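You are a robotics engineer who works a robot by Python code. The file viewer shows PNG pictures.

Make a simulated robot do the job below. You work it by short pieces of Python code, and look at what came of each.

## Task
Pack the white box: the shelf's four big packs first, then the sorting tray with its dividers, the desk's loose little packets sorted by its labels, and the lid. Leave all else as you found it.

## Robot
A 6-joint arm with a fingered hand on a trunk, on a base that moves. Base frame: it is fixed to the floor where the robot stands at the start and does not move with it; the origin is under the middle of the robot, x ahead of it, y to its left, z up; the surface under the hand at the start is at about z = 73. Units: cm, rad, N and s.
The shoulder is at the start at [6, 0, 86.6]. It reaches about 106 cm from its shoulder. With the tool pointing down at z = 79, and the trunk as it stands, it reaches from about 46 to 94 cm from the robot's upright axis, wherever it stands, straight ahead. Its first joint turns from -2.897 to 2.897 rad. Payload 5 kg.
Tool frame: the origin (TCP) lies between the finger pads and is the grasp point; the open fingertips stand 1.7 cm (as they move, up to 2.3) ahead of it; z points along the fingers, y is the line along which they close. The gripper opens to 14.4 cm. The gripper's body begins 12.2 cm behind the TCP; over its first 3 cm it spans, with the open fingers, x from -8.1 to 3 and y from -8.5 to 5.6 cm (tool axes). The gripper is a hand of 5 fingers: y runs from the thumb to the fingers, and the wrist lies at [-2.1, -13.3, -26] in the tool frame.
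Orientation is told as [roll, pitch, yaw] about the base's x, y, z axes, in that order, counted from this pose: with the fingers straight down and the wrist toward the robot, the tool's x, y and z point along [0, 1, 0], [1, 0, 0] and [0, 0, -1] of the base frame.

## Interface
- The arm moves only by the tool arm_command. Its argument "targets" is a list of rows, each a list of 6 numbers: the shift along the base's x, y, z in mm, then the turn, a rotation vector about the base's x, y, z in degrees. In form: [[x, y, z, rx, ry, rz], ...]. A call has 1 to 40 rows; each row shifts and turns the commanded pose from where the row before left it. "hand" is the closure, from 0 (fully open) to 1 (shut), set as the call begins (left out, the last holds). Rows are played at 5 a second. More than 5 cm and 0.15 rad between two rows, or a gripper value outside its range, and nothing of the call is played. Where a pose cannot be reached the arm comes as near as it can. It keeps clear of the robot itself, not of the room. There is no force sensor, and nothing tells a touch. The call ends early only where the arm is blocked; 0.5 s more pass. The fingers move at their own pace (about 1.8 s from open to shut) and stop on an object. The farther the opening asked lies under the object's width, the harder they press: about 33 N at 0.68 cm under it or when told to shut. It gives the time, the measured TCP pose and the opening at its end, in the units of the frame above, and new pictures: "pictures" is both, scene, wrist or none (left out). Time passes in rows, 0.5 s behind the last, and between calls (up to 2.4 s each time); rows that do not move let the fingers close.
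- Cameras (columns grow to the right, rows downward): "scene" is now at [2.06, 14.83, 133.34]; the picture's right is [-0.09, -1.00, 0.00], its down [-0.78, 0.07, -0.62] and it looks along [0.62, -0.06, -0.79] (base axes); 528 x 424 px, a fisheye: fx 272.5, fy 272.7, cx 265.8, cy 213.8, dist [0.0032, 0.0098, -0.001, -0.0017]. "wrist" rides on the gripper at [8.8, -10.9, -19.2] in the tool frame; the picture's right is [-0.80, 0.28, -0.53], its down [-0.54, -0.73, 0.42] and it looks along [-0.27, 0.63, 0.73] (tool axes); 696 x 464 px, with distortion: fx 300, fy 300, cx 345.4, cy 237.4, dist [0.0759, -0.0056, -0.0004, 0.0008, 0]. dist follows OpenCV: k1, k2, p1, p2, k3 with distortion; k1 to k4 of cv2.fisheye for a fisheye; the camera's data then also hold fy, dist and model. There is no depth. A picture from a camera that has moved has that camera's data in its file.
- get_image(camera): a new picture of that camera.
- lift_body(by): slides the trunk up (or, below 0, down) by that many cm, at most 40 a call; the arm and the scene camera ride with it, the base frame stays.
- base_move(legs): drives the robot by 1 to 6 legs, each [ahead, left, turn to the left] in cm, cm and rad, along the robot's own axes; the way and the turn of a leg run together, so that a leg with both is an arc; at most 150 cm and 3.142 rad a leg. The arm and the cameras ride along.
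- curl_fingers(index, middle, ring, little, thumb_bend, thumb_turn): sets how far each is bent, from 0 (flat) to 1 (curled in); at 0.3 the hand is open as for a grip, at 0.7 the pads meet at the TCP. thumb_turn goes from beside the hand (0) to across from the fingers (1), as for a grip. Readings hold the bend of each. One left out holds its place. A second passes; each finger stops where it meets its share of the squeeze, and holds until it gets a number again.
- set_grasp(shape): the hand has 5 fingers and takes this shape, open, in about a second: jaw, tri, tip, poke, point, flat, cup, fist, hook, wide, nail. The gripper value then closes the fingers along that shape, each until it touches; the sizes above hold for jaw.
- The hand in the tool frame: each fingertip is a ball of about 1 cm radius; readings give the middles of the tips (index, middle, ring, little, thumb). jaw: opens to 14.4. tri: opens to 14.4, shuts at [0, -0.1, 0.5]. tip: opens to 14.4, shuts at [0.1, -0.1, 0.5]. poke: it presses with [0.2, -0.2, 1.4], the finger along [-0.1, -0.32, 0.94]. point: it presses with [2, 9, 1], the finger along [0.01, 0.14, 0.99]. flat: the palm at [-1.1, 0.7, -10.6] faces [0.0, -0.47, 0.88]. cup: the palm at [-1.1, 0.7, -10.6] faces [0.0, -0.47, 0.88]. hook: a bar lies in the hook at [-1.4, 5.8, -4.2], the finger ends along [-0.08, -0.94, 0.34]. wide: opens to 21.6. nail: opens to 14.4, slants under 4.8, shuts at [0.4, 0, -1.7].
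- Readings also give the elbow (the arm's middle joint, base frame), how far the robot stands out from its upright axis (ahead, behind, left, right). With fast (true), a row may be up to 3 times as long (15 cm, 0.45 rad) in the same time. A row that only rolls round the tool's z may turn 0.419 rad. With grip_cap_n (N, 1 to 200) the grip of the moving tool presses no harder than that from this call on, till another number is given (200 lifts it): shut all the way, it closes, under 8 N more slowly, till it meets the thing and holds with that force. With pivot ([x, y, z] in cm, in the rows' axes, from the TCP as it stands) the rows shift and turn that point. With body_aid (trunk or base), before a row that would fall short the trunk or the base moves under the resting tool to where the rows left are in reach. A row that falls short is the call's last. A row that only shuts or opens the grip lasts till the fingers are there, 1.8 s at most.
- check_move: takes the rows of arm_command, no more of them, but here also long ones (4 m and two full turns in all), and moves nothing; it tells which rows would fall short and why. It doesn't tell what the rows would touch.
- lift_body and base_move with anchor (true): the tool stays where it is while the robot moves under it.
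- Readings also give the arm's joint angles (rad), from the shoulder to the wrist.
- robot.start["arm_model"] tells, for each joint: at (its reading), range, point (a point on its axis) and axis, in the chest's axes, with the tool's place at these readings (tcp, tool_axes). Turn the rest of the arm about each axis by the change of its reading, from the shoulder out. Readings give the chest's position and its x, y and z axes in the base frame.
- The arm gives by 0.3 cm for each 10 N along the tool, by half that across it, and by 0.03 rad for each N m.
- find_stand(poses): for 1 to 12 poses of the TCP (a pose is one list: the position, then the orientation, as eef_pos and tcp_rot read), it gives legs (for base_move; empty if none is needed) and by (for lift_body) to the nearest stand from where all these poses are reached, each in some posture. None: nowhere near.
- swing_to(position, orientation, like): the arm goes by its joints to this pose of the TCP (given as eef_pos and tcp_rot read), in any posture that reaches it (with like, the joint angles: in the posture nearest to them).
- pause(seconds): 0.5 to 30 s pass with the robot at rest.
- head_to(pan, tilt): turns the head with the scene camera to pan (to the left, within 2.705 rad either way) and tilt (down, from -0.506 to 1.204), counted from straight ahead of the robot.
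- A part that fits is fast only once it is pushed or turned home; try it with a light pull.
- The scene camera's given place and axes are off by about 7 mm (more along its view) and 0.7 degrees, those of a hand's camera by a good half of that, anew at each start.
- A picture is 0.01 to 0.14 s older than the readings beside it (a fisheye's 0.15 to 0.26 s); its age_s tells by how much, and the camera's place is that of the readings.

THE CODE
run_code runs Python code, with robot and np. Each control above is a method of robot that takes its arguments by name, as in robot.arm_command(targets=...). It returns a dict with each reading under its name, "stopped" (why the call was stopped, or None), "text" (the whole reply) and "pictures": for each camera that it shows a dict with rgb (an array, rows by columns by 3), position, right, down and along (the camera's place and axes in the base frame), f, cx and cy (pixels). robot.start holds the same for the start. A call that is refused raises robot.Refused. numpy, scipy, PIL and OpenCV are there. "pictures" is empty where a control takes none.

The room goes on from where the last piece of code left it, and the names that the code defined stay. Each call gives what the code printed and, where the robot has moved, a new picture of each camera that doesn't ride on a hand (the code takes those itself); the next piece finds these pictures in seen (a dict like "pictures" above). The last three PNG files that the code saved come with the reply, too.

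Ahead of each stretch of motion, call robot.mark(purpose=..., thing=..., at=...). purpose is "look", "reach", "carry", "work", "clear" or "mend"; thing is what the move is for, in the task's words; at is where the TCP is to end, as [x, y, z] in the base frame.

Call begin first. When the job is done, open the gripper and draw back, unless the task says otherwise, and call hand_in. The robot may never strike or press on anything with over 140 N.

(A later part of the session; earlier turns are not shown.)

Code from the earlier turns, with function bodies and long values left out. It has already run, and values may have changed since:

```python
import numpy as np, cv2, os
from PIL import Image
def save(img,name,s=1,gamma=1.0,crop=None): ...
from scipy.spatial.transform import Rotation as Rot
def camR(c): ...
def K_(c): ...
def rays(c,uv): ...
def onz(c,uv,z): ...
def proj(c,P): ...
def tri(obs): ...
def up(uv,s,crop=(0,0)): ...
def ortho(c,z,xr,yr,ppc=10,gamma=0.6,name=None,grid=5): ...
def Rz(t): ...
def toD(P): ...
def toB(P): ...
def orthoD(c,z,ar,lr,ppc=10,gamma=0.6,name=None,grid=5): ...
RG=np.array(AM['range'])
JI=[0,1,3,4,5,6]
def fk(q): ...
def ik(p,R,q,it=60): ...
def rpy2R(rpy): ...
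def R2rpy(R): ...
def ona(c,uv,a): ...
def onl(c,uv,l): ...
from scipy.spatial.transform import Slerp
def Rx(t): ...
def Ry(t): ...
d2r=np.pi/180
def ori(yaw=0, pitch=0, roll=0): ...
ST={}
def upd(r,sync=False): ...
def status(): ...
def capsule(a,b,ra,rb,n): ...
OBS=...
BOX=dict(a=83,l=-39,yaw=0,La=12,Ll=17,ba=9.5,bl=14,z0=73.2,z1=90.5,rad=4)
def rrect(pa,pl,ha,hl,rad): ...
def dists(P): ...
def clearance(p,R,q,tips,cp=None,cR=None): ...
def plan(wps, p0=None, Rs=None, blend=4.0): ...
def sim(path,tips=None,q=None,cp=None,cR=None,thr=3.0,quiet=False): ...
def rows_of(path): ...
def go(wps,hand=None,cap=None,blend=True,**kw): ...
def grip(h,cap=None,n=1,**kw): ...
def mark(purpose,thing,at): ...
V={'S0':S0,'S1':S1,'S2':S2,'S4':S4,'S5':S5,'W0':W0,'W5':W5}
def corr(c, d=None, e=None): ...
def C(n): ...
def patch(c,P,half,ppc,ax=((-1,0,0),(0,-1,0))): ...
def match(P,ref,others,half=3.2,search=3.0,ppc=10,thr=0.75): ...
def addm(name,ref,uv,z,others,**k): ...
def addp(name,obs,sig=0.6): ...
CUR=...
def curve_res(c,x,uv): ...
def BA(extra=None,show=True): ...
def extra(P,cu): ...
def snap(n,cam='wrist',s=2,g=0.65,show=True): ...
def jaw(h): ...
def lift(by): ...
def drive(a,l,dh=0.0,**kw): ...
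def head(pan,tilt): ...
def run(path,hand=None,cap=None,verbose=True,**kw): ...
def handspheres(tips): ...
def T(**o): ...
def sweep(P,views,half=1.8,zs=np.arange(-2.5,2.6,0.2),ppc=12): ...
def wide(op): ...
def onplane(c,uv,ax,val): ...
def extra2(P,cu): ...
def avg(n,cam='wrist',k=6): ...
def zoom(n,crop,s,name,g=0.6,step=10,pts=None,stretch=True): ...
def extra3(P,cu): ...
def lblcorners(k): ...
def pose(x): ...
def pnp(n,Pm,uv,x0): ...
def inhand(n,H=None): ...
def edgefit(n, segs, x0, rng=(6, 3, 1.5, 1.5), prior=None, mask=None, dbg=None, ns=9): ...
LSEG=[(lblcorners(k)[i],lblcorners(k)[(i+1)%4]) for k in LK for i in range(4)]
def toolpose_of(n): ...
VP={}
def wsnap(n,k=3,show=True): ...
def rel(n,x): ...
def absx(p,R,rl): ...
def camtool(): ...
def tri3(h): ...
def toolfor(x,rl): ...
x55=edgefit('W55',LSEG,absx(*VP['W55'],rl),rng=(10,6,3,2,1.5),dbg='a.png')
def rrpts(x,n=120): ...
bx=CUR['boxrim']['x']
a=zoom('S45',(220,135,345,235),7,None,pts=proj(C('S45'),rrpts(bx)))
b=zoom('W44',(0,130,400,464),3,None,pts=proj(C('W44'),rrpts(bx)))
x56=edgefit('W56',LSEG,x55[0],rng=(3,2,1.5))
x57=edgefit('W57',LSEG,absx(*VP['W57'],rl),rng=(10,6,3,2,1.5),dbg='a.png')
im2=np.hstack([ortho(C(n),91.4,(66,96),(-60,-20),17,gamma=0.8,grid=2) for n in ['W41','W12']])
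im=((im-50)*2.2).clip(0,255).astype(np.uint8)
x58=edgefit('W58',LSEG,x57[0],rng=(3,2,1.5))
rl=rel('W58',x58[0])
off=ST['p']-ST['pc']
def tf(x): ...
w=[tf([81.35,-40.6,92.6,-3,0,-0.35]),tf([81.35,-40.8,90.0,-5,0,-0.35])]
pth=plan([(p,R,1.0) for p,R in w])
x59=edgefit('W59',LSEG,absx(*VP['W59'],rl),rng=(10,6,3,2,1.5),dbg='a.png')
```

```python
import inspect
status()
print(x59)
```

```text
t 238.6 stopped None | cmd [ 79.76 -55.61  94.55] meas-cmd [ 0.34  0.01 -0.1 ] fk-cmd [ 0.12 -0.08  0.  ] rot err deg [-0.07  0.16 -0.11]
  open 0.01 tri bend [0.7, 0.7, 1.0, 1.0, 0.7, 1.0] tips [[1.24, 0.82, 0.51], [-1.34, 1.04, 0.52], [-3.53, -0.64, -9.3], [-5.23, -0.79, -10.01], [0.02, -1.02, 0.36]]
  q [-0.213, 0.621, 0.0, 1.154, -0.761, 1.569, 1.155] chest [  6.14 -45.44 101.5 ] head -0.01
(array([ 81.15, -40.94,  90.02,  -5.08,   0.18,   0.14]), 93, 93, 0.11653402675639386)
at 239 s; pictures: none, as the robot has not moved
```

```python
print(OBS); print(BOX)
wsnap('W60')
x60=edgefit('W60',LSEG,x59[0],rng=(3,1.5,1.5)); print(x60)
rl=rel('W60',x60[0])
p1,R1=toolfor(np.array([81.38,-40.9,88.5,-7.2,0,-0.35]),rl)
print(p1,R1, ST['p'])
```

```text
{'shelfL': ((63.4, 93.6), (-104.0, -102.7), (73, 132.7)), 'shelfR': ((63.4, 93.6), (-142.8, -141.5), (73, 132.7)), 'shelfM': ((63.4, 93.6), (-142, -103), (102.0, 103.3)), 'shelfT': ((63.4, 93.6), (-142, -103), (131.3, 132.7)), 'shelfB': ((63.4, 93.6), (-142, -103), (73, 74.35)), 'shelfBack': ((93.2, 95), (-142, -103), (73, 133)), 'desk': ((33.5, 94), (-142.5, -23), (69, 73.1)), 'wall': ((94.2, 110), (-250, 100), (0, 250)), 'tub1': ((39, 55.0), (-105.3, -79), (73, 77.8)), 'cart': ((37.2, 93), (-21.4, 33.5), (70, 72.9)), 'ledge': ((74, 95), (-21.5, 30), (100.5, 103)), 'sheet1': ((74.5, 95), (-19, 28), (103, 110)), 'sheet2': ((78, 95), (-19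, 28), (110, 118)), 'sheet3': ((82.5, 95), (-19, 28), (118, 130))}
{'a': 81.38, 'l': -40.38, 'yaw': -0.35, 'La': 12.1, 'Ll': 16.4, 'ba': 9.6, 'bl': 13.7, 'z0': 73.1, 'z1': 91.4, 'rad': 3.6}
(array([ 81.15, -40.94,  90.02,  -5.07,   0.17,   0.14]), 93, 93, 0.11382458786541028)
[ 80.2  -55.37  93.47] [[ 1.   -0.03  0.07]
 [-0.05 -0.95  0.31]
 [ 0.06 -0.31 -0.95]] [ 80.1  -55.6   94.45]
at 239 s; pictures: W60.png
```

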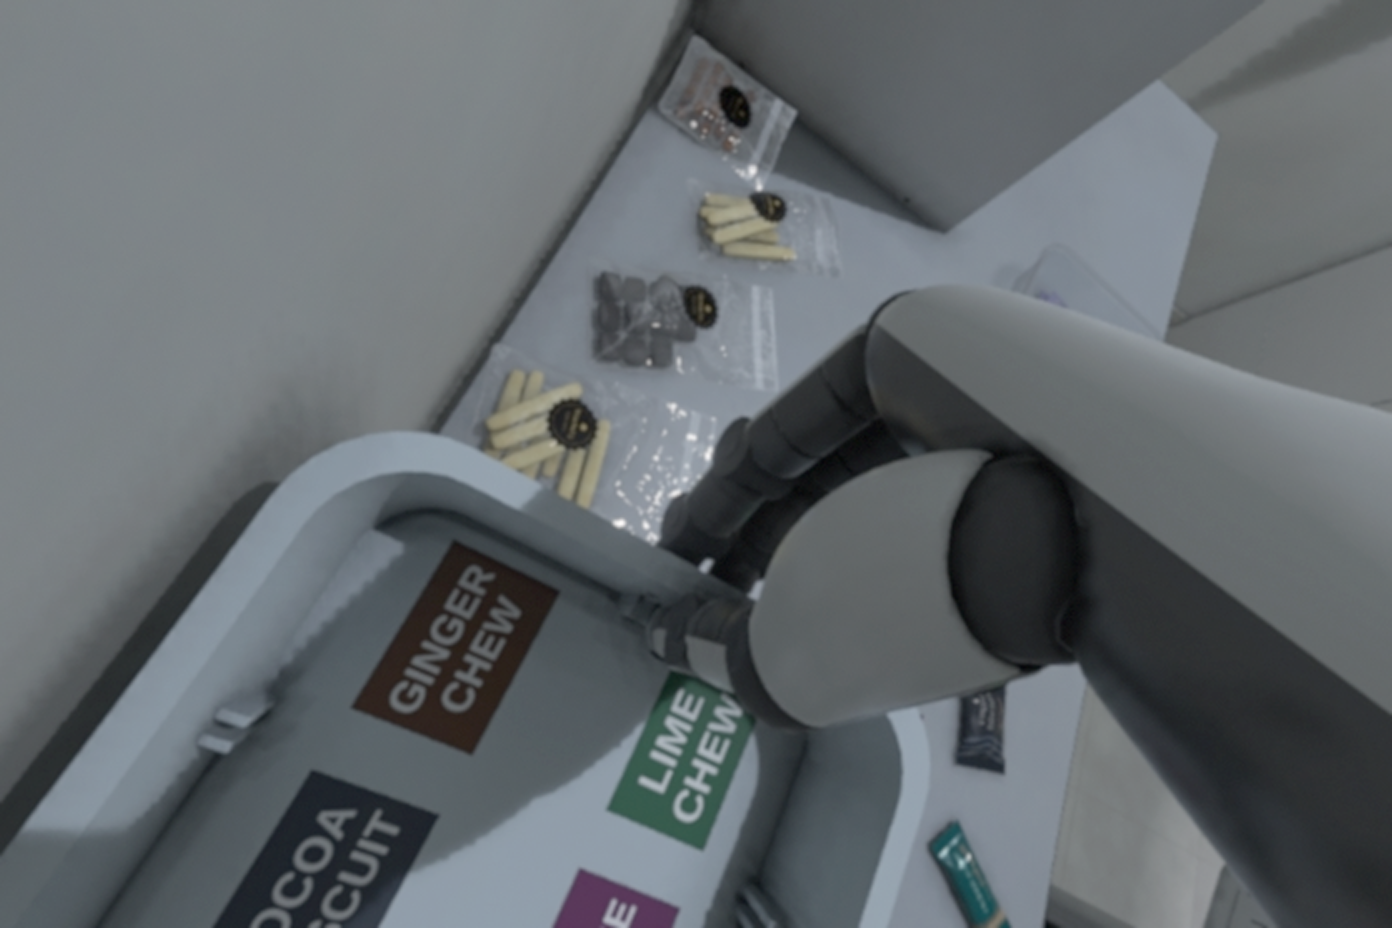

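```python
pc=p1-np.array([0.28,0,-0.12])
path=plan([(pc,R1,0.5)],blend=0)
sim(path,thr=1.5)
mark('carry','sorting tray',pc)
run(path)
wsnap('W61')
x61=edgefit('W61',LSEG,absx(ST['p'],ST['R'],rl),rng=(3,1.5,1.5)); print(x61, absx(ST['p'],ST['R'],rl))
```

```text
rows 3 ikerr 0.00 qend [-0.23  0.62  1.18 -0.79  1.55  1.21] margin [2.63 1.44 1.12 2.07 1.29 1.79] maxdq 0.02 min|q6| 1.55
   close: [((0.0, 2), ('box', 'tip1')), ((0.2, 2), ('box', 'tip0')), ((0.9, 2), ('box', 'f1')), ((1.1, 2), ('box', 'f0'))]
t 239.6 stopped None | cmd [ 79.92 -55.37  93.59] meas-cmd [ 0.21  0.05 -0.26] fk-cmd [ 0.05  0.04 -0.09] rot err deg [-0.28  0.05 -0.11]
  open 0.01 tri bend [0.7, 0.7, 1.0, 1.0, 0.7, 1.0] tips [[1.24, 0.82, 0.51], [-1.46, 1.01, 0.46], [-3.53, -0.64, -9.3], [-5.23, -0.79, -10.01], [-0.14, -0.99, 0.39]]
  q [-0.237, 0.628, 0.0, 1.173, -0.799, 1.552, 1.213] chest [  6.13 -45.43 101.5 ] head -0.01
(array([ 81.64, -40.83,  88.44,  -7.14,  -0.03,  -0.63]), 93, 94, 0.1294529399444404) [ 81.34 -40.88  88.29  -7.48   0.06  -0.46]
at 240 s; pictures: scene, W61.png
```

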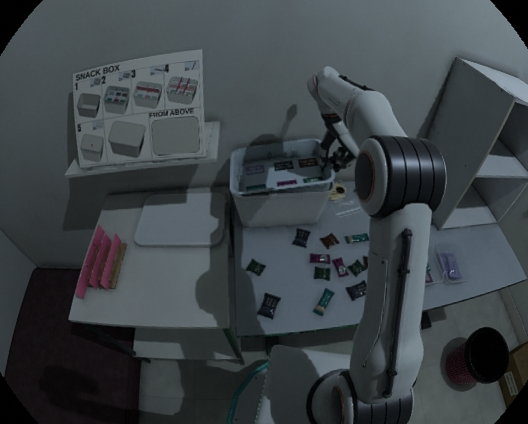

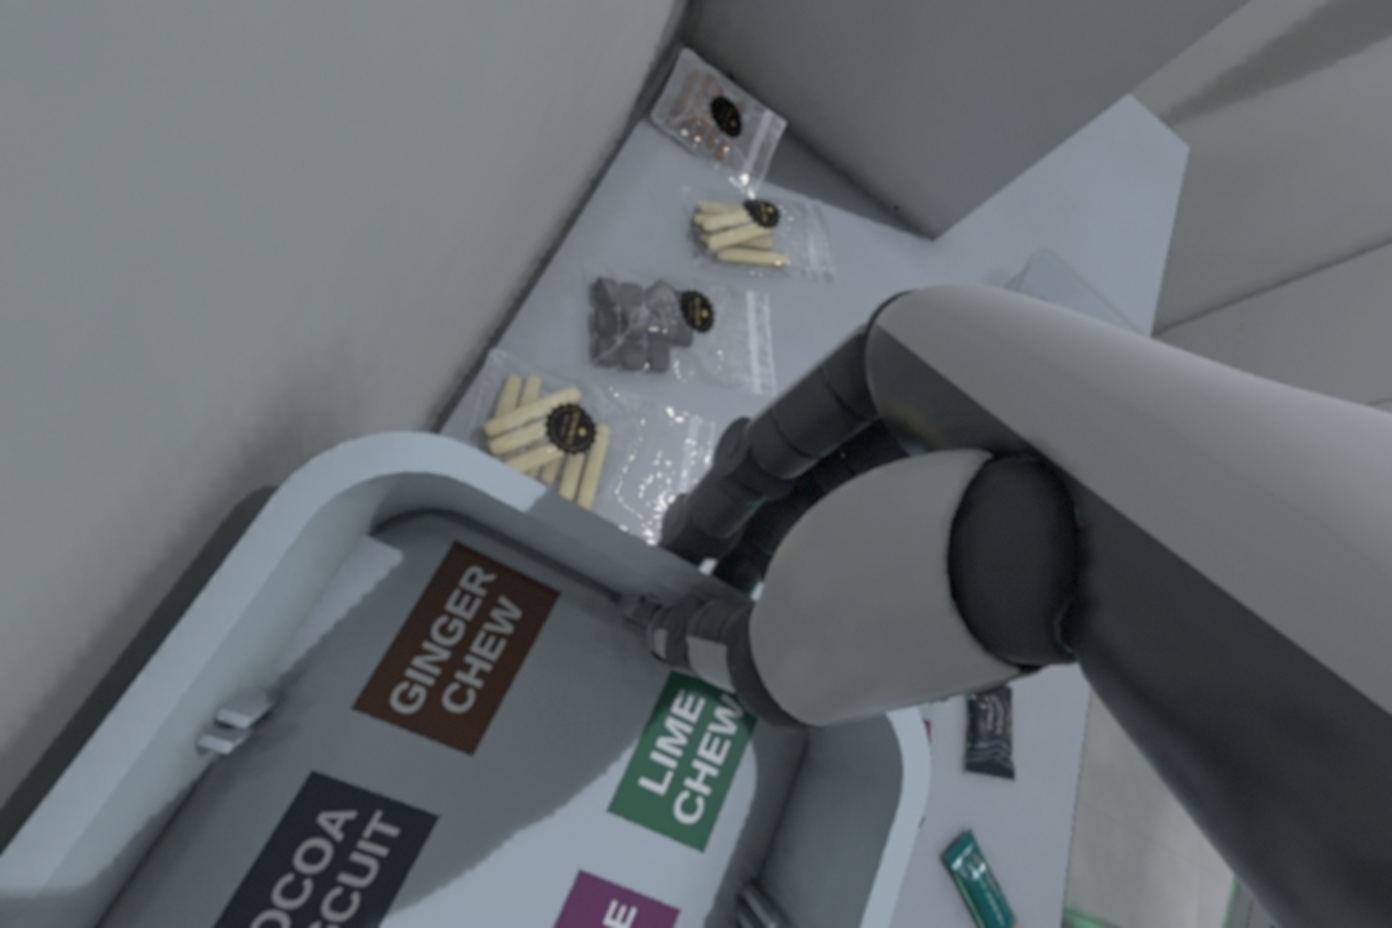

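```python
p0=ST['pc'].copy()
mark('clear','sorting tray',p0+[0,0,0.4])
path=[(p0+[0,0,0.2],ST['Rc']),(p0+[0,0,0.4],ST['Rc']),(p0+[0,0,0.4],ST['Rc']),(p0+[0,0,0.4],ST['Rc'])]
run(path,hand=0.6)
wsnap('W62')
x62=edgefit('W62',LSEG,np.array([81.38,-40.38,86.3,0,0,-0.35]),rng=(8,4,1.5,1.5),dbg='dbg.png'); print(x62)
```

```text
t 240.9 stopped None | cmd [ 79.92 -55.37  93.99] meas-cmd [ 0.19  0.01 -0.01] fk-cmd [ 0.06  0.05 -0.11] rot err deg [-0.28  0.11 -0.1 ]
  open 5.14 tri bend [0.54, 0.54, 0.97, 0.98, 0.56, 1.0] tips [[1.24, 3.95, 0.45], [-1.16, 3.85, 0.51], [-3.49, -0.93, -8.25], [-5.24, -1.21, -9.2], [-0.01, -3.73, 0.41]]
  q [-0.237, 0.628, 0.0, 1.164, -0.803, 1.564, 1.204] chest [  6.12 -45.43 101.51] head -0.01
(array([ 81.46, -40.03,  86.15,  -0.27,  -0.27,  -0.32]), 93, 94, 0.08916349048219173)
at 241 s; pictures: scene, W62.png, dbg.png
```

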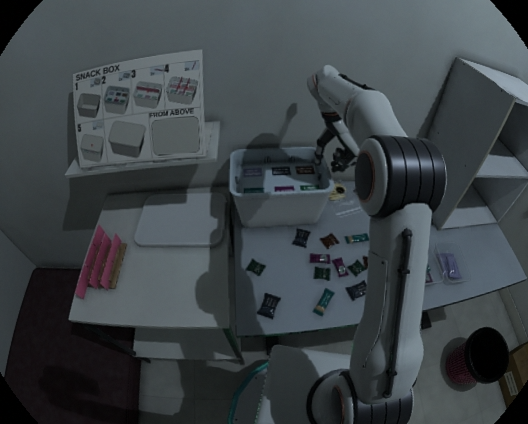

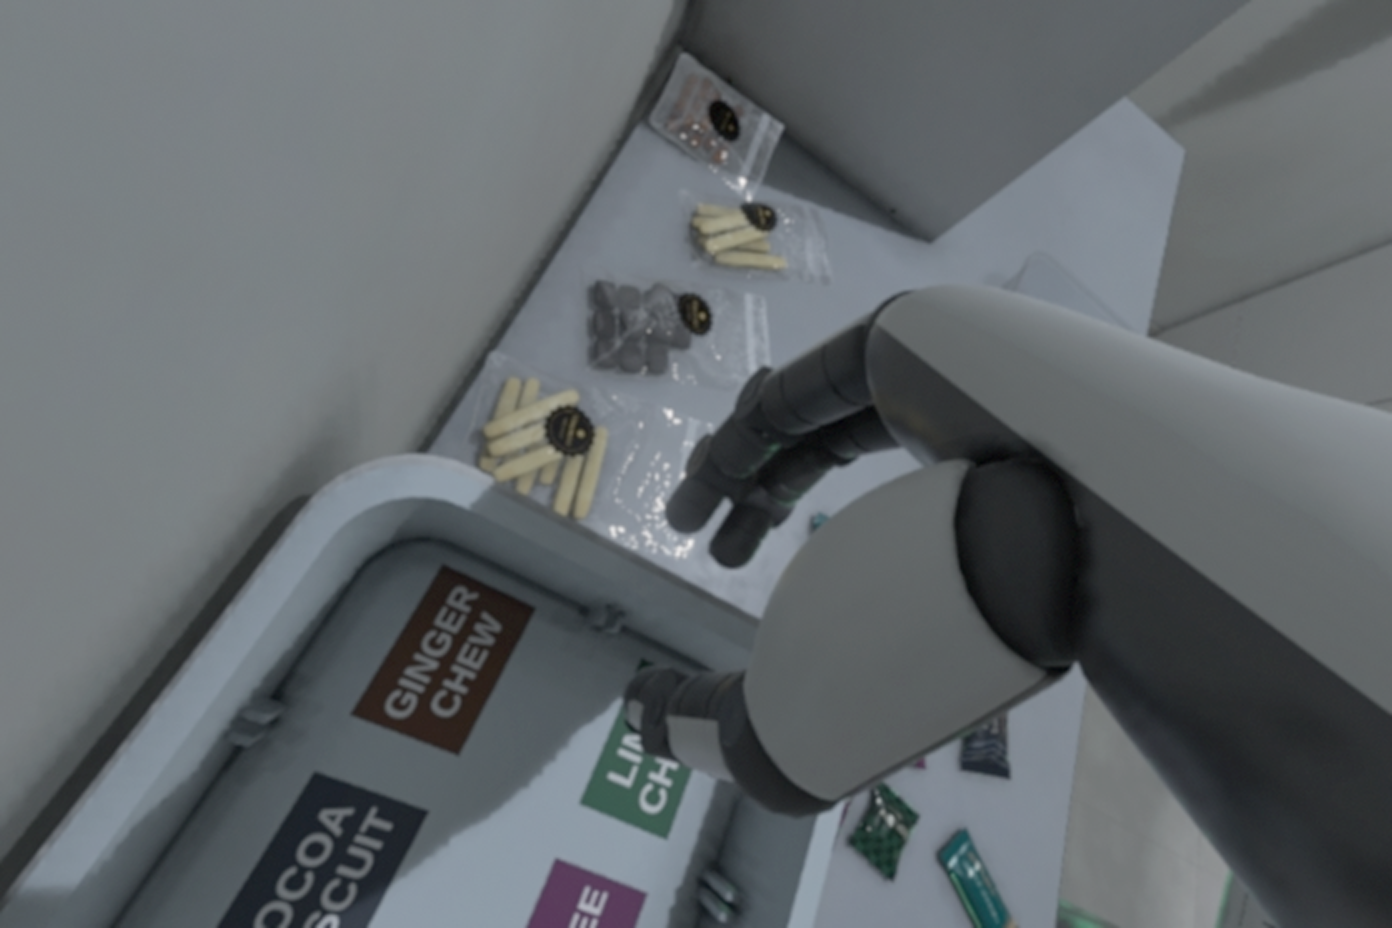

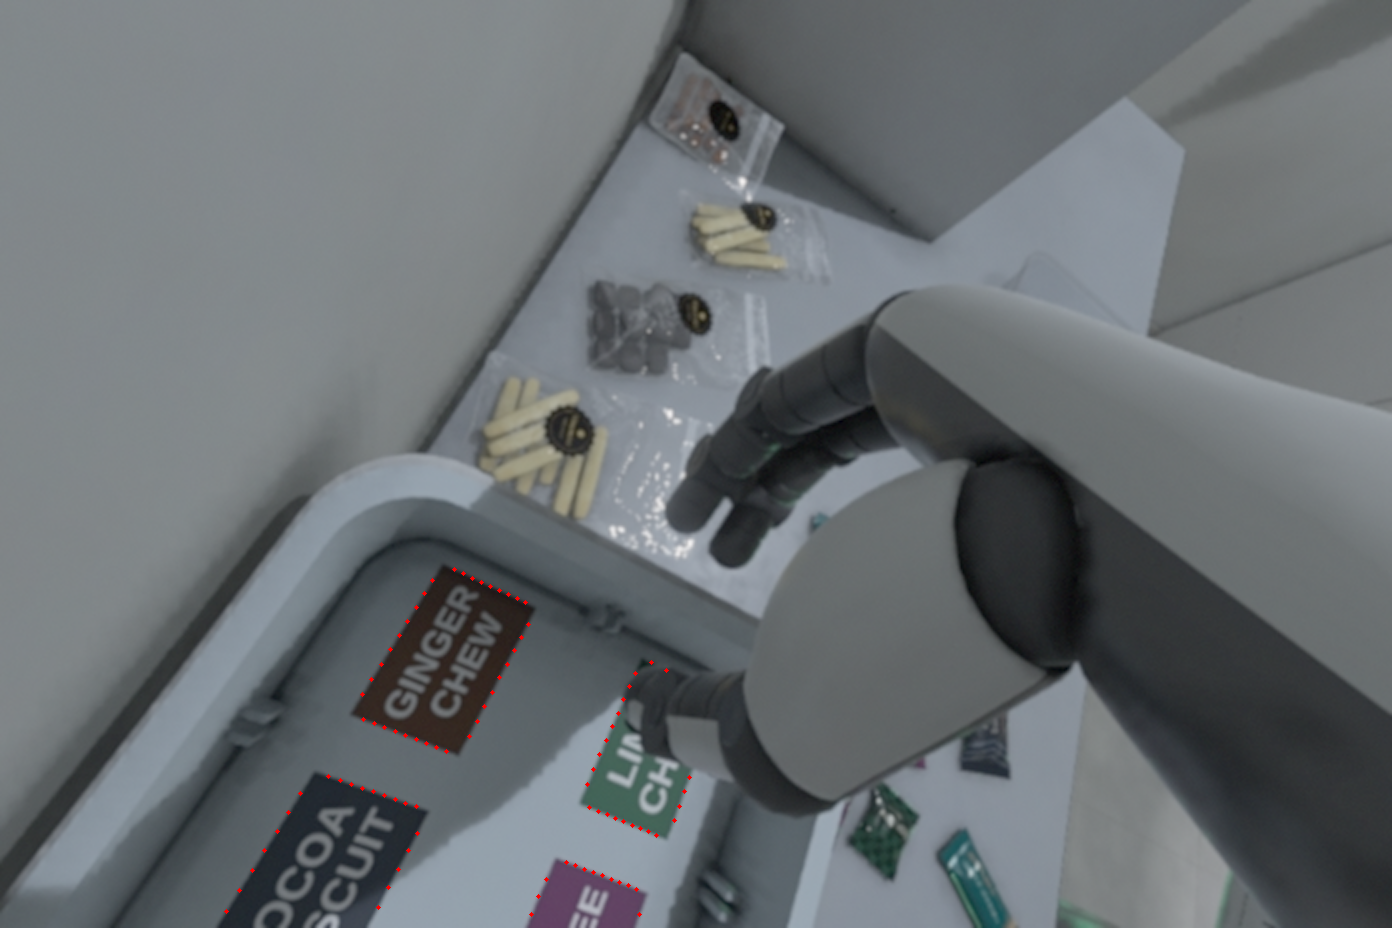

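```python
TR=x62[0].copy()
for n in ['W45','W46','W47','W48','W50']:
    c=C(n); print(n,c['position'],proj(c,np.array([[45,28.6,79.3],[72.6,27.2,79.3],[49.1,19.35,79.3],[68.3,18.55,79.3]])).round(0).tolist())
save(V['W46']['rgb'],'a.png',2,0.65); save(V['W47']['rgb'],'b.png',2,0.65); save(V['W50']['rgb'],'c.png',2,0.65)
```

```text
W45 [ 40.32   4.93 105.69] [[-10000.0, -10000.0], [124.0, 3.0], [-18.0, 191.0], [182.0, 81.0]]
W46 [39.9   5.12 95.17] [[-10000.0, -10000.0], [121.0, -117.0], [-97.0, 59.0], [199.0, -14.0]]
W47 [40.27  5.01 99.64] [[-10000.0, -10000.0], [125.0, -64.0], [-50.0, 129.0], [194.0, 29.0]]
W48 [36.86  3.76 93.9 ] [[-10000.0, -10000.0], [215.0, -131.0], [37.0, -14.0], [270.0, -38.0]]
W50 [ 37.24   0.62 102.95] [[-296.0, -36.0], [172.0, -44.0], [14.0, 87.0], [217.0, 32.0]]
at 241 s; pictures: a.png, b.png, c.png
```

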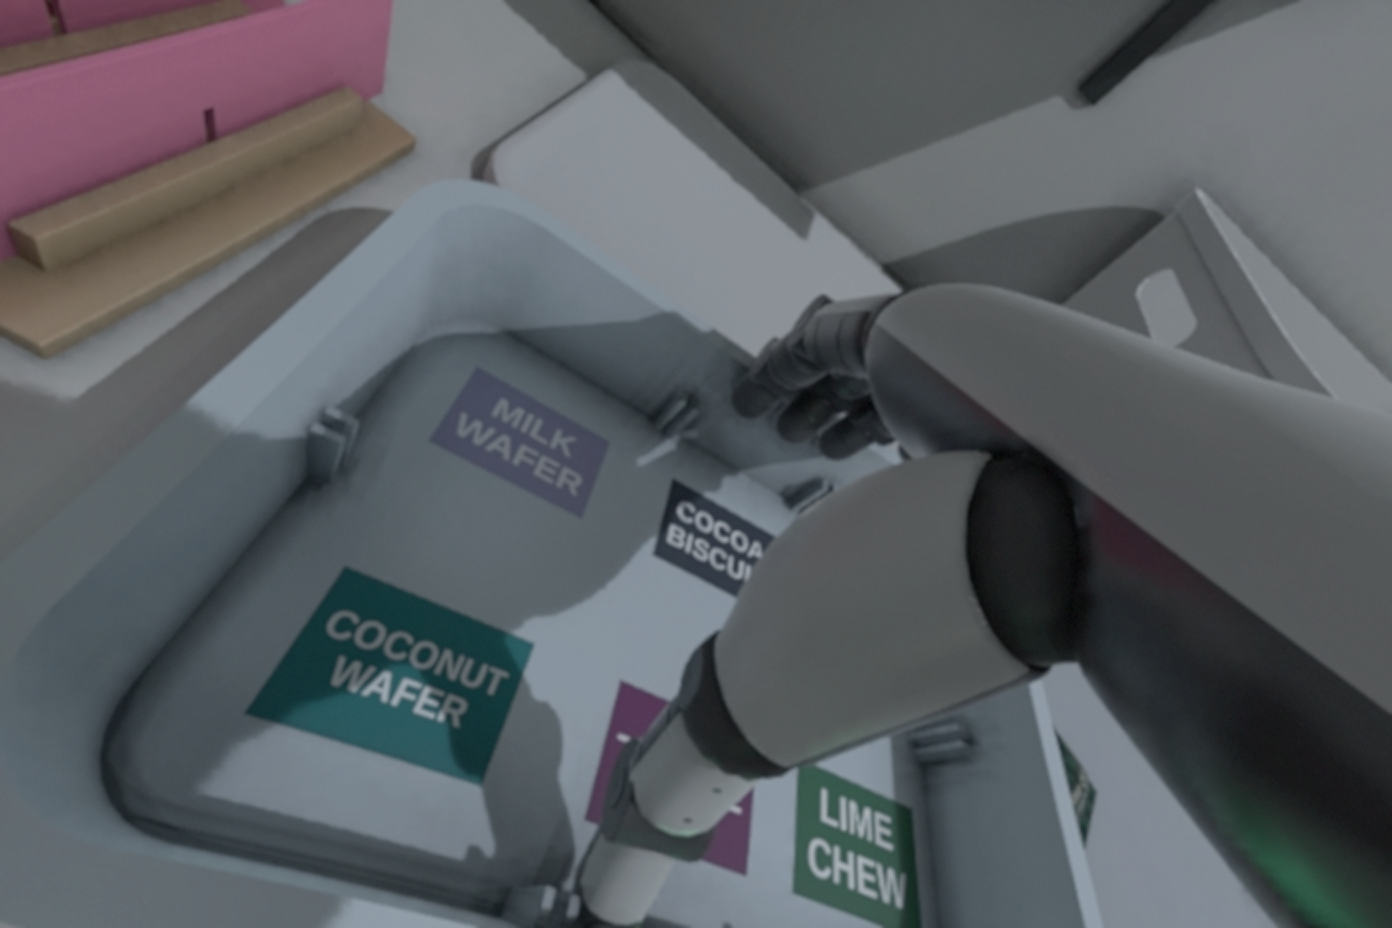

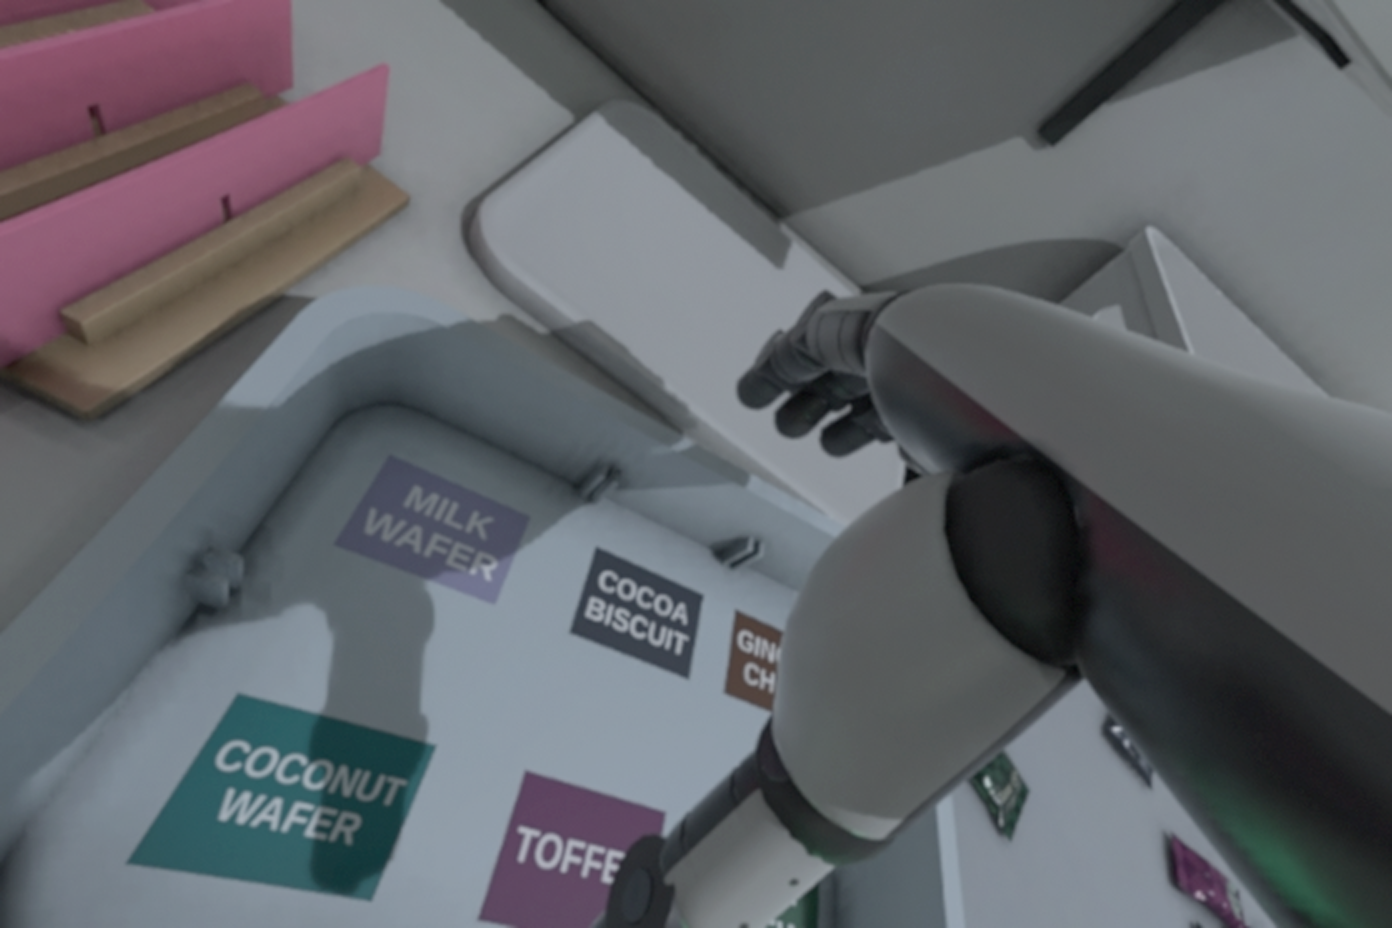

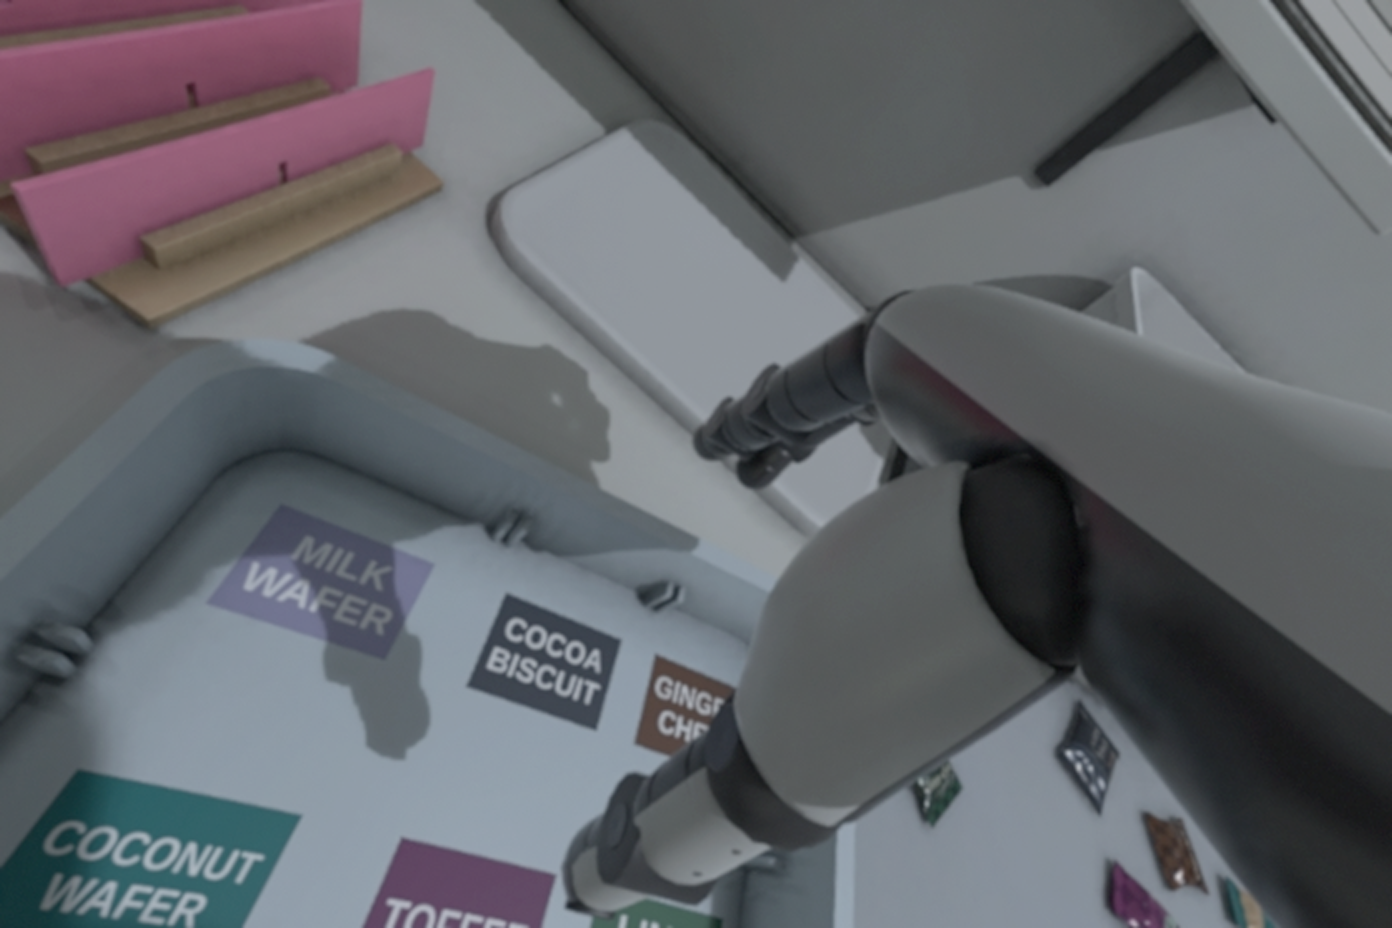

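```python
print(RG, JI)
def reach(p,R,cp,q0=None,cR=None):
    cR=ST['cR'] if cR is None else cR
    q=ST['q'].copy() if q0 is None else q0
    # go there smoothly from the current tool pose in chest axes
    p0,R0_,_,_=fk(q); pt=cR.T@(np.array(p)-cp); Rt=cR.T@R
    sl=Slerp([0,1],Rot.from_matrix([R0_,Rt]))
    for t in np.linspace(0,1,13)[1:]:
        q,e=ik(p0+(pt-p0)*t,sl(t).as_matrix(),q)
    return q,e
for bl in [-30,-20,-10]:
  for cz in [101.5,112]:
    cp=np.array([6.5,bl,cz]); 
    q1,e1=reach([81.46,-41.5,90],ori(0),cp)
    q2,e2=reach([58.7,27.9,78],ori(90),cp,q1)
    q3,e3=reach([78,-37,90],ori(-90),cp,q1)
    q4,e4=reach([55.4,23.5,78],ori(-90),cp,q3)
    q5,e5=reach([78,-37,90],ori(90),cp,q1)
    print(bl,cz)
    for nm,q,e in [('boxY0',q1,e1),('rack+90',q2,e2),('box-90',q3,e3),('rack-90',q4,e4),('box+90',q5,e5)]: print('   ',nm,q[JI],round(e,2))
```

```text
[[-2.86  2.86]
 [-1.47  2.06]
 [ 0.    0.  ]
 [ 0.03  2.57]
 [-2.86  2.86]
 [-2.86  2.86]
 [-3.    3.  ]] [0, 1, 3, 4, 5, 6]
-30 101.5
    boxY0 [-0.08  0.45  1.6   0.14  0.54 -0.56] 0.0
    rack+90 [-1.05  0.87  1.22  0.52  0.82 -1.51] 0.0
    box-90 [-0.41  0.65  1.29 -1.14  1.61  1.42] 0.0
    rack-90 [-1.32  1.49  0.08 -1.45  2.72  1.42] 4.31
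    box+90 [-0.02  0.87  0.93  0.02  1.88 -2.52] 0.0
-30 112
    boxY0 [-0.08  0.59  1.67  0.4   0.32 -0.72] 0.0
    rack+90 [-1.05  1.04  1.2   0.69  0.7  -1.65] 0.0
    box-90 [-0.41  0.77  1.37 -1.1   1.42  1.62] 0.0
    rack-90 [-1.32  1.43  0.44 -1.05  2.2   1.88] 3.58
    box+90 [-0.02  0.96  1.02  0.13  1.67 -2.53] 0.0
-20 101.5
    boxY0 [ 0.08  0.53  1.48  0.26  0.65 -0.84] 0.0
    rack+90 [-0.93  0.7   1.53  0.66  0.8  -1.76] 0.0
    box-90 [-0.26  0.63  1.32 -1.12  1.48  1.35] 0.0
    rack-90 [-1.25  1.02  0.95 -1.08  2.12  1.85] 0.0
    box+90 [ 0.11  1.04  0.63 -0.15  2.14 -2.69] 0.0
-20 112
    boxY0 [ 0.08  0.66  1.55  0.52  0.44 -1.01] 0.0
    rack+90 [-0.93  0.88  1.51  0.87  0.69 -1.96] 0.0
    box-90 [-0.26  0.76  1.39 -1.1   1.3   1.56] 0.0
    rack-90 [-1.25  1.19  0.92 -0.98  1.93  2.  ] 0.0
    box+90 [ 0.11  1.1   0.77 -0.02  1.89 -2.67] 0.0
-10 101.5
    boxY0 [ 0.23  0.66  1.28  0.29  0.8  -1.03] 0.0
    rack+90 [-0.78  0.57  1.74  0.72  0.84 -1.99] 0.0
    box-90 [-0.1   0.67  1.26 -1.09  1.39  1.26] 0.0
    rack-90 [-1.16  0.77  1.4  -0.97  1.81  2.01] 0.0
    box+90 [ 0.23  1.3   0.15 -0.36  2.5  -2.89] 2.72
-10 112
    boxY0 [ 0.23  0.77  1.36  0.49  0.6  -1.16] 0.0
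    rack+90 [-0.78  0.77  1.72  0.94  0.73 -2.21] 0.0
    box-90 [-0.1   0.79  1.34 -1.09  1.21  1.46] 0.0
    rack-90 [-1.16  0.95  1.38 -0.89  1.62  2.16] 0.0
    box+90 [ 0.23  1.45  0.12 -0.29  2.35 -2.87] 1.57
at 241 s; pictures: none, as the robot has not moved
```

```python
BOX['z1']=91.7
p0=ST['pc'].copy()
for yaw,pt,pit in [(-40,(64,-42,101),0),(-30,(64,-35,101),10),(0,(64,-30,101),20),(-40,(62,-30,101),10)]:
    pathA=plan([(p0+[-0.5,0,4],None,3.0),(pt,ori(yaw,pit,0),4.5)])
    print(yaw,pt); qA=sim(pathA,tips=tri3(0.6))
    cpB=np.array([6.3,-22,101.5]); dl=cpB-ST['cp']
    pathB=plan([((58.7,22,96),ori(70),4.5),((58.7,27.9,87),ori(87),4.0)],p0=np.array(pt)+dl,Rs=ori(yaw,pit,0))
    sim([(np.array(pt)+dl,ori(yaw,pit,0))]+pathB,tips=tri3(0.6),q=qA,cp=cpB)
```

```text
-40 (64, -42, 101)
rows 11 ikerr 0.00 qend [-0.58 -0.05  1.96 -0.97  1.12  1.  ] margin [2.28 1.42 0.61 1.9  1.26 1.8 ] maxdq 0.13 min|q6| 1.12
   close: [((1.5, 0), ('box', 'tip1')), ((1.7, 0), ('box', 'tip0')), ((2.9, 0), ('box', 'f1'))]
rows 20 ikerr 0.00 qend [-0.96  0.6   1.45  0.48  0.89 -1.53] margin [1.9  1.38 0.54 1.9  1.75 1.48] maxdq 0.21 min|q6| 0.59
   close: [((2.9, 3), ('ledge', 'f0')), ((3.0, 2), ('sheet1', 'f0'))]
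-30 (64, -35, 101)
rows 12 ikerr 0.00 qend [-0.74 -0.11  2.09 -1.13  0.93  1.27] margin [2.12 1.35 0.47 1.73 1.26 1.73] maxdq 0.15 min|q6| 0.93
   close: [((1.5, 0), ('box', 'tip1')), ((1.7, 0), ('box', 'tip0')), ((2.9, 0), ('box', 'f1'))]
rows 19 ikerr 0.00 qend [-0.96  0.6   1.45  0.48  0.89 -1.53] margin [1.9  1.34 0.45 1.73 1.93 1.48] maxdq 0.27 min|q6| 0.47
   close: []
0 (64, -30, 101)
rows 16 ikerr 0.00 qend [-0.74 -0.22  2.28 -1.37  0.46  1.37] margin [2.12 1.25 0.28 1.49 1.26 1.63] maxdq 0.14 min|q6| 0.46
   close: [((1.5, 0), ('box', 'tip1')), ((1.7, 0), ('box', 'tip0')), ((2.9, 0), ('box', 'f1'))]
rows 15 ikerr 0.00 qend [-0.96  0.6   1.45  0.48  0.89 -1.53] margin [1.9  1.25 0.28 1.49 1.97 1.48] maxdq 0.45 min|q6| 0.27
   close: []
-40 (62, -30, 101)
rows 11 ikerr 0.00 qend [-0.9  -0.04  2.01 -1.21  1.21  1.44] margin [1.96 1.43 0.56 1.65 1.26 1.56] maxdq 0.16 min|q6| 1.21
   close: [((1.5, 0), ('box', 'tip1')), ((1.7, 0), ('box', 'tip0')), ((2.9, 0), ('box', 'f1'))]
rows 20 ikerr 0.00 qend [-0.96  0.6   1.45  0.48  0.89 -1.53] margin [1.9  1.4  0.5  1.65 1.66 1.48] maxdq 0.30 min|q6| 0.49
   close: []
at 241 s; pictures: none, as the robot has not moved
```

```python
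p0=ST['pc'].copy()
pt=(62,-36,101)
pathA=plan([(p0+[-0.5,0,4],None,3.0),(pt,ori(-40,0,0),4.5)])
sim(pathA,tips=tri3(0.6))
mark('clear','sorting tray',pt)
run(pathA,verbose=False)
mark('reach','long divider',(58.7,27.9,86))
drive(6.3,-22,-ST['r']['robot x, y, heading'][2]*0)
pathB=plan([((58.7,22,95),ori(72),4.5),((58.7,27.9,86),ori(87),4.0)])
sim(pathB,tips=tri3(0.6))
```

```text
rows 11 ikerr 0.00 qend [-0.73 -0.04  1.95 -1.02  1.22  1.1 ] margin [2.13 1.43 0.62 1.84 1.26 1.8 ] maxdq 0.14 min|q6| 1.22
   close: [((1.5, 0), ('box', 'tip1')), ((1.7, 0), ('box', 'tip0')), ((2.9, 0), ('box', 'f1'))]
t 249.7 stopped stopped in leg 1: the robot was blocked (the scanner: something stands in the base's way); the commanded pose is now the measured one | cmd [ 62.23 -16.25 100.82] meas-cmd [-0.05  0.06 -0.04] fk-cmd [ 0.05 -0.06  0.04] rot err deg [ 0.06  0.04 -0.04]
  open 5.89 tri bend [0.54, 0.54, 0.95, 0.96, 0.54, 1.0] tips [[1.18, 3.97, 0.66], [-1.29, 3.86, 0.49], [-3.49, -1.04, -7.87], [-5.21, -1.24, -8.7], [-0.01, -3.97, 0.4]]
  q [-0.731, -0.033, 0.0, 1.95, -1.031, 1.22, 1.115] chest [  6.27 -25.8  101.56] head -0.003
rows 20 ikerr 0.00 qend [-1.01  0.68  1.35  0.45  0.88 -1.46] margin [1.86 1.38 0.56 1.83 1.64 1.55] maxdq 0.23 min|q6| 0.58
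   close: []
at 250 s; pictures: scene
```

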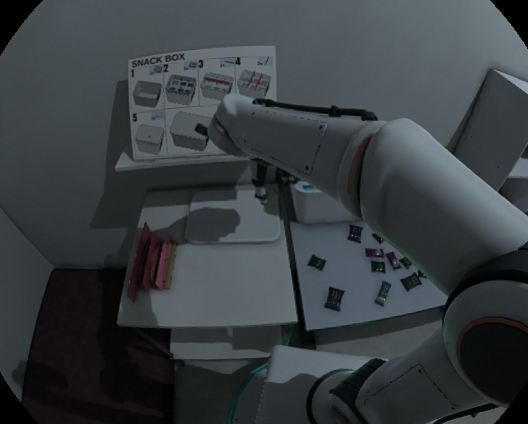

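```python
mark('reach','long divider',(58.7,27.9,86))
run(pathB,hand=0.74)
wsnap('W63')
snap('S63','scene',show=False);
```

```text
t 254.1 stopped None | cmd [58.7 27.9 86. ] meas-cmd [-0.05  0.03 -0.09] fk-cmd [-0.05 -0.1  -0.02] rot err deg [-0.17  0.01  0.08]
  open 3.71 tri bend [0.6, 0.6, 0.95, 0.96, 0.6, 1.0] tips [[1.33, 2.77, 0.57], [-1.21, 2.9, 0.45], [-3.5, -1.04, -7.76], [-5.11, -1.15, -8.77], [0.02, -2.93, 0.43]]
  q [-1.005, 0.679, 0.0, 1.346, 0.447, 0.883, -1.456] chest [  6.17 -25.74 101.55] head -0.003
at 254 s; pictures: scene, W63.png
```

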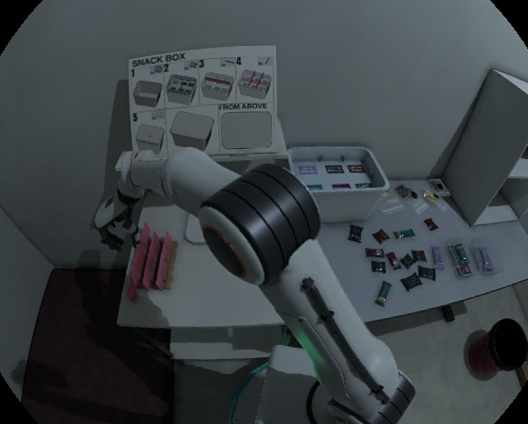

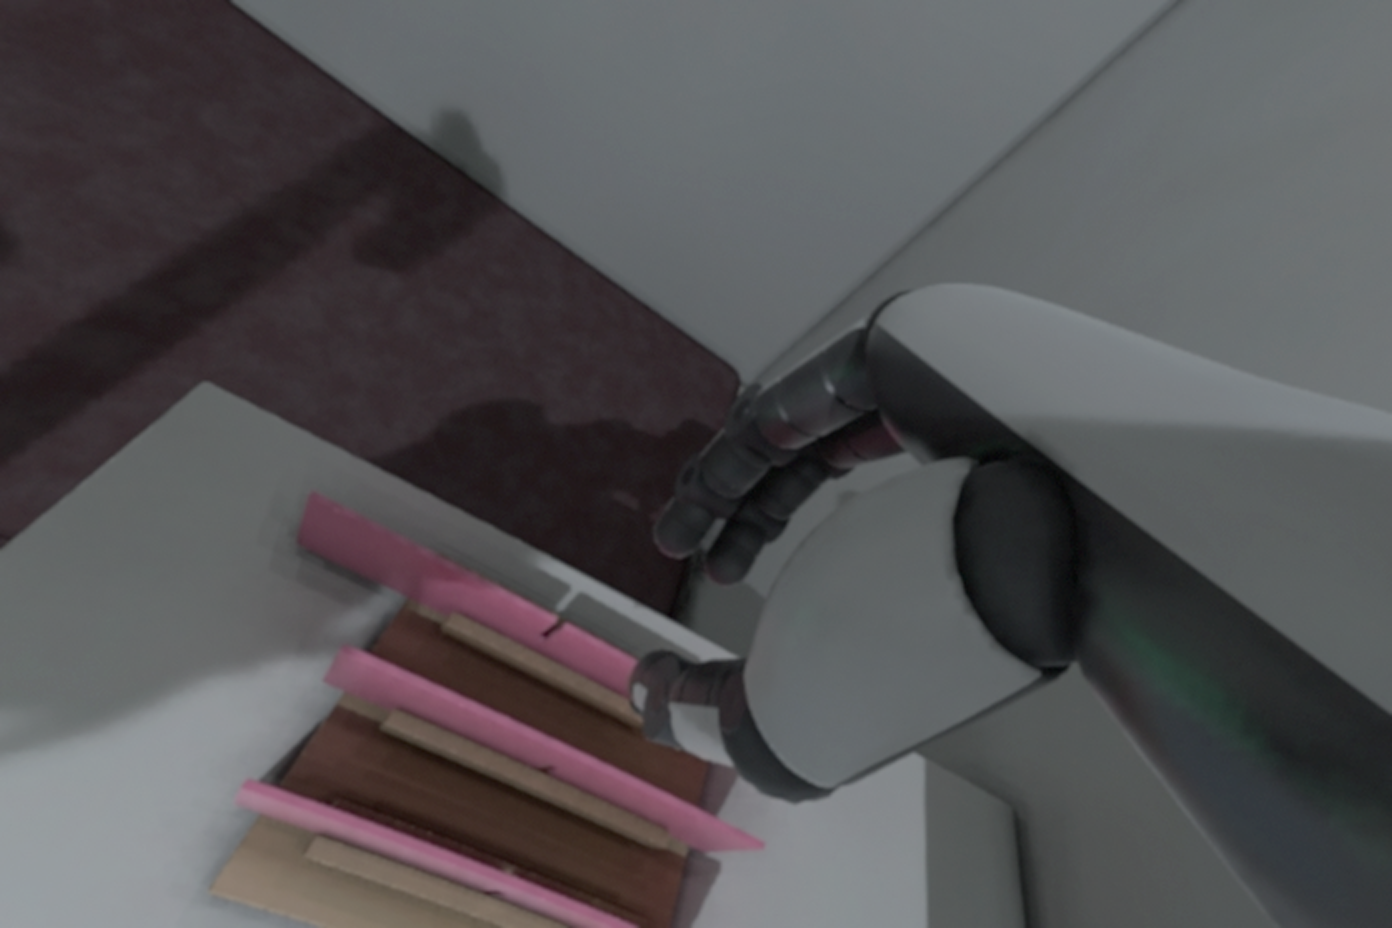

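```python
zoom('W63',(100,225,400,464),5,'a.png');
zoom('W45',(0,0,260,210),5,'b.png');
zoom('S63',(110,210,200,310),12,'c.png');
```

```text
at 254 s; pictures: a.png, b.png, c.png
```

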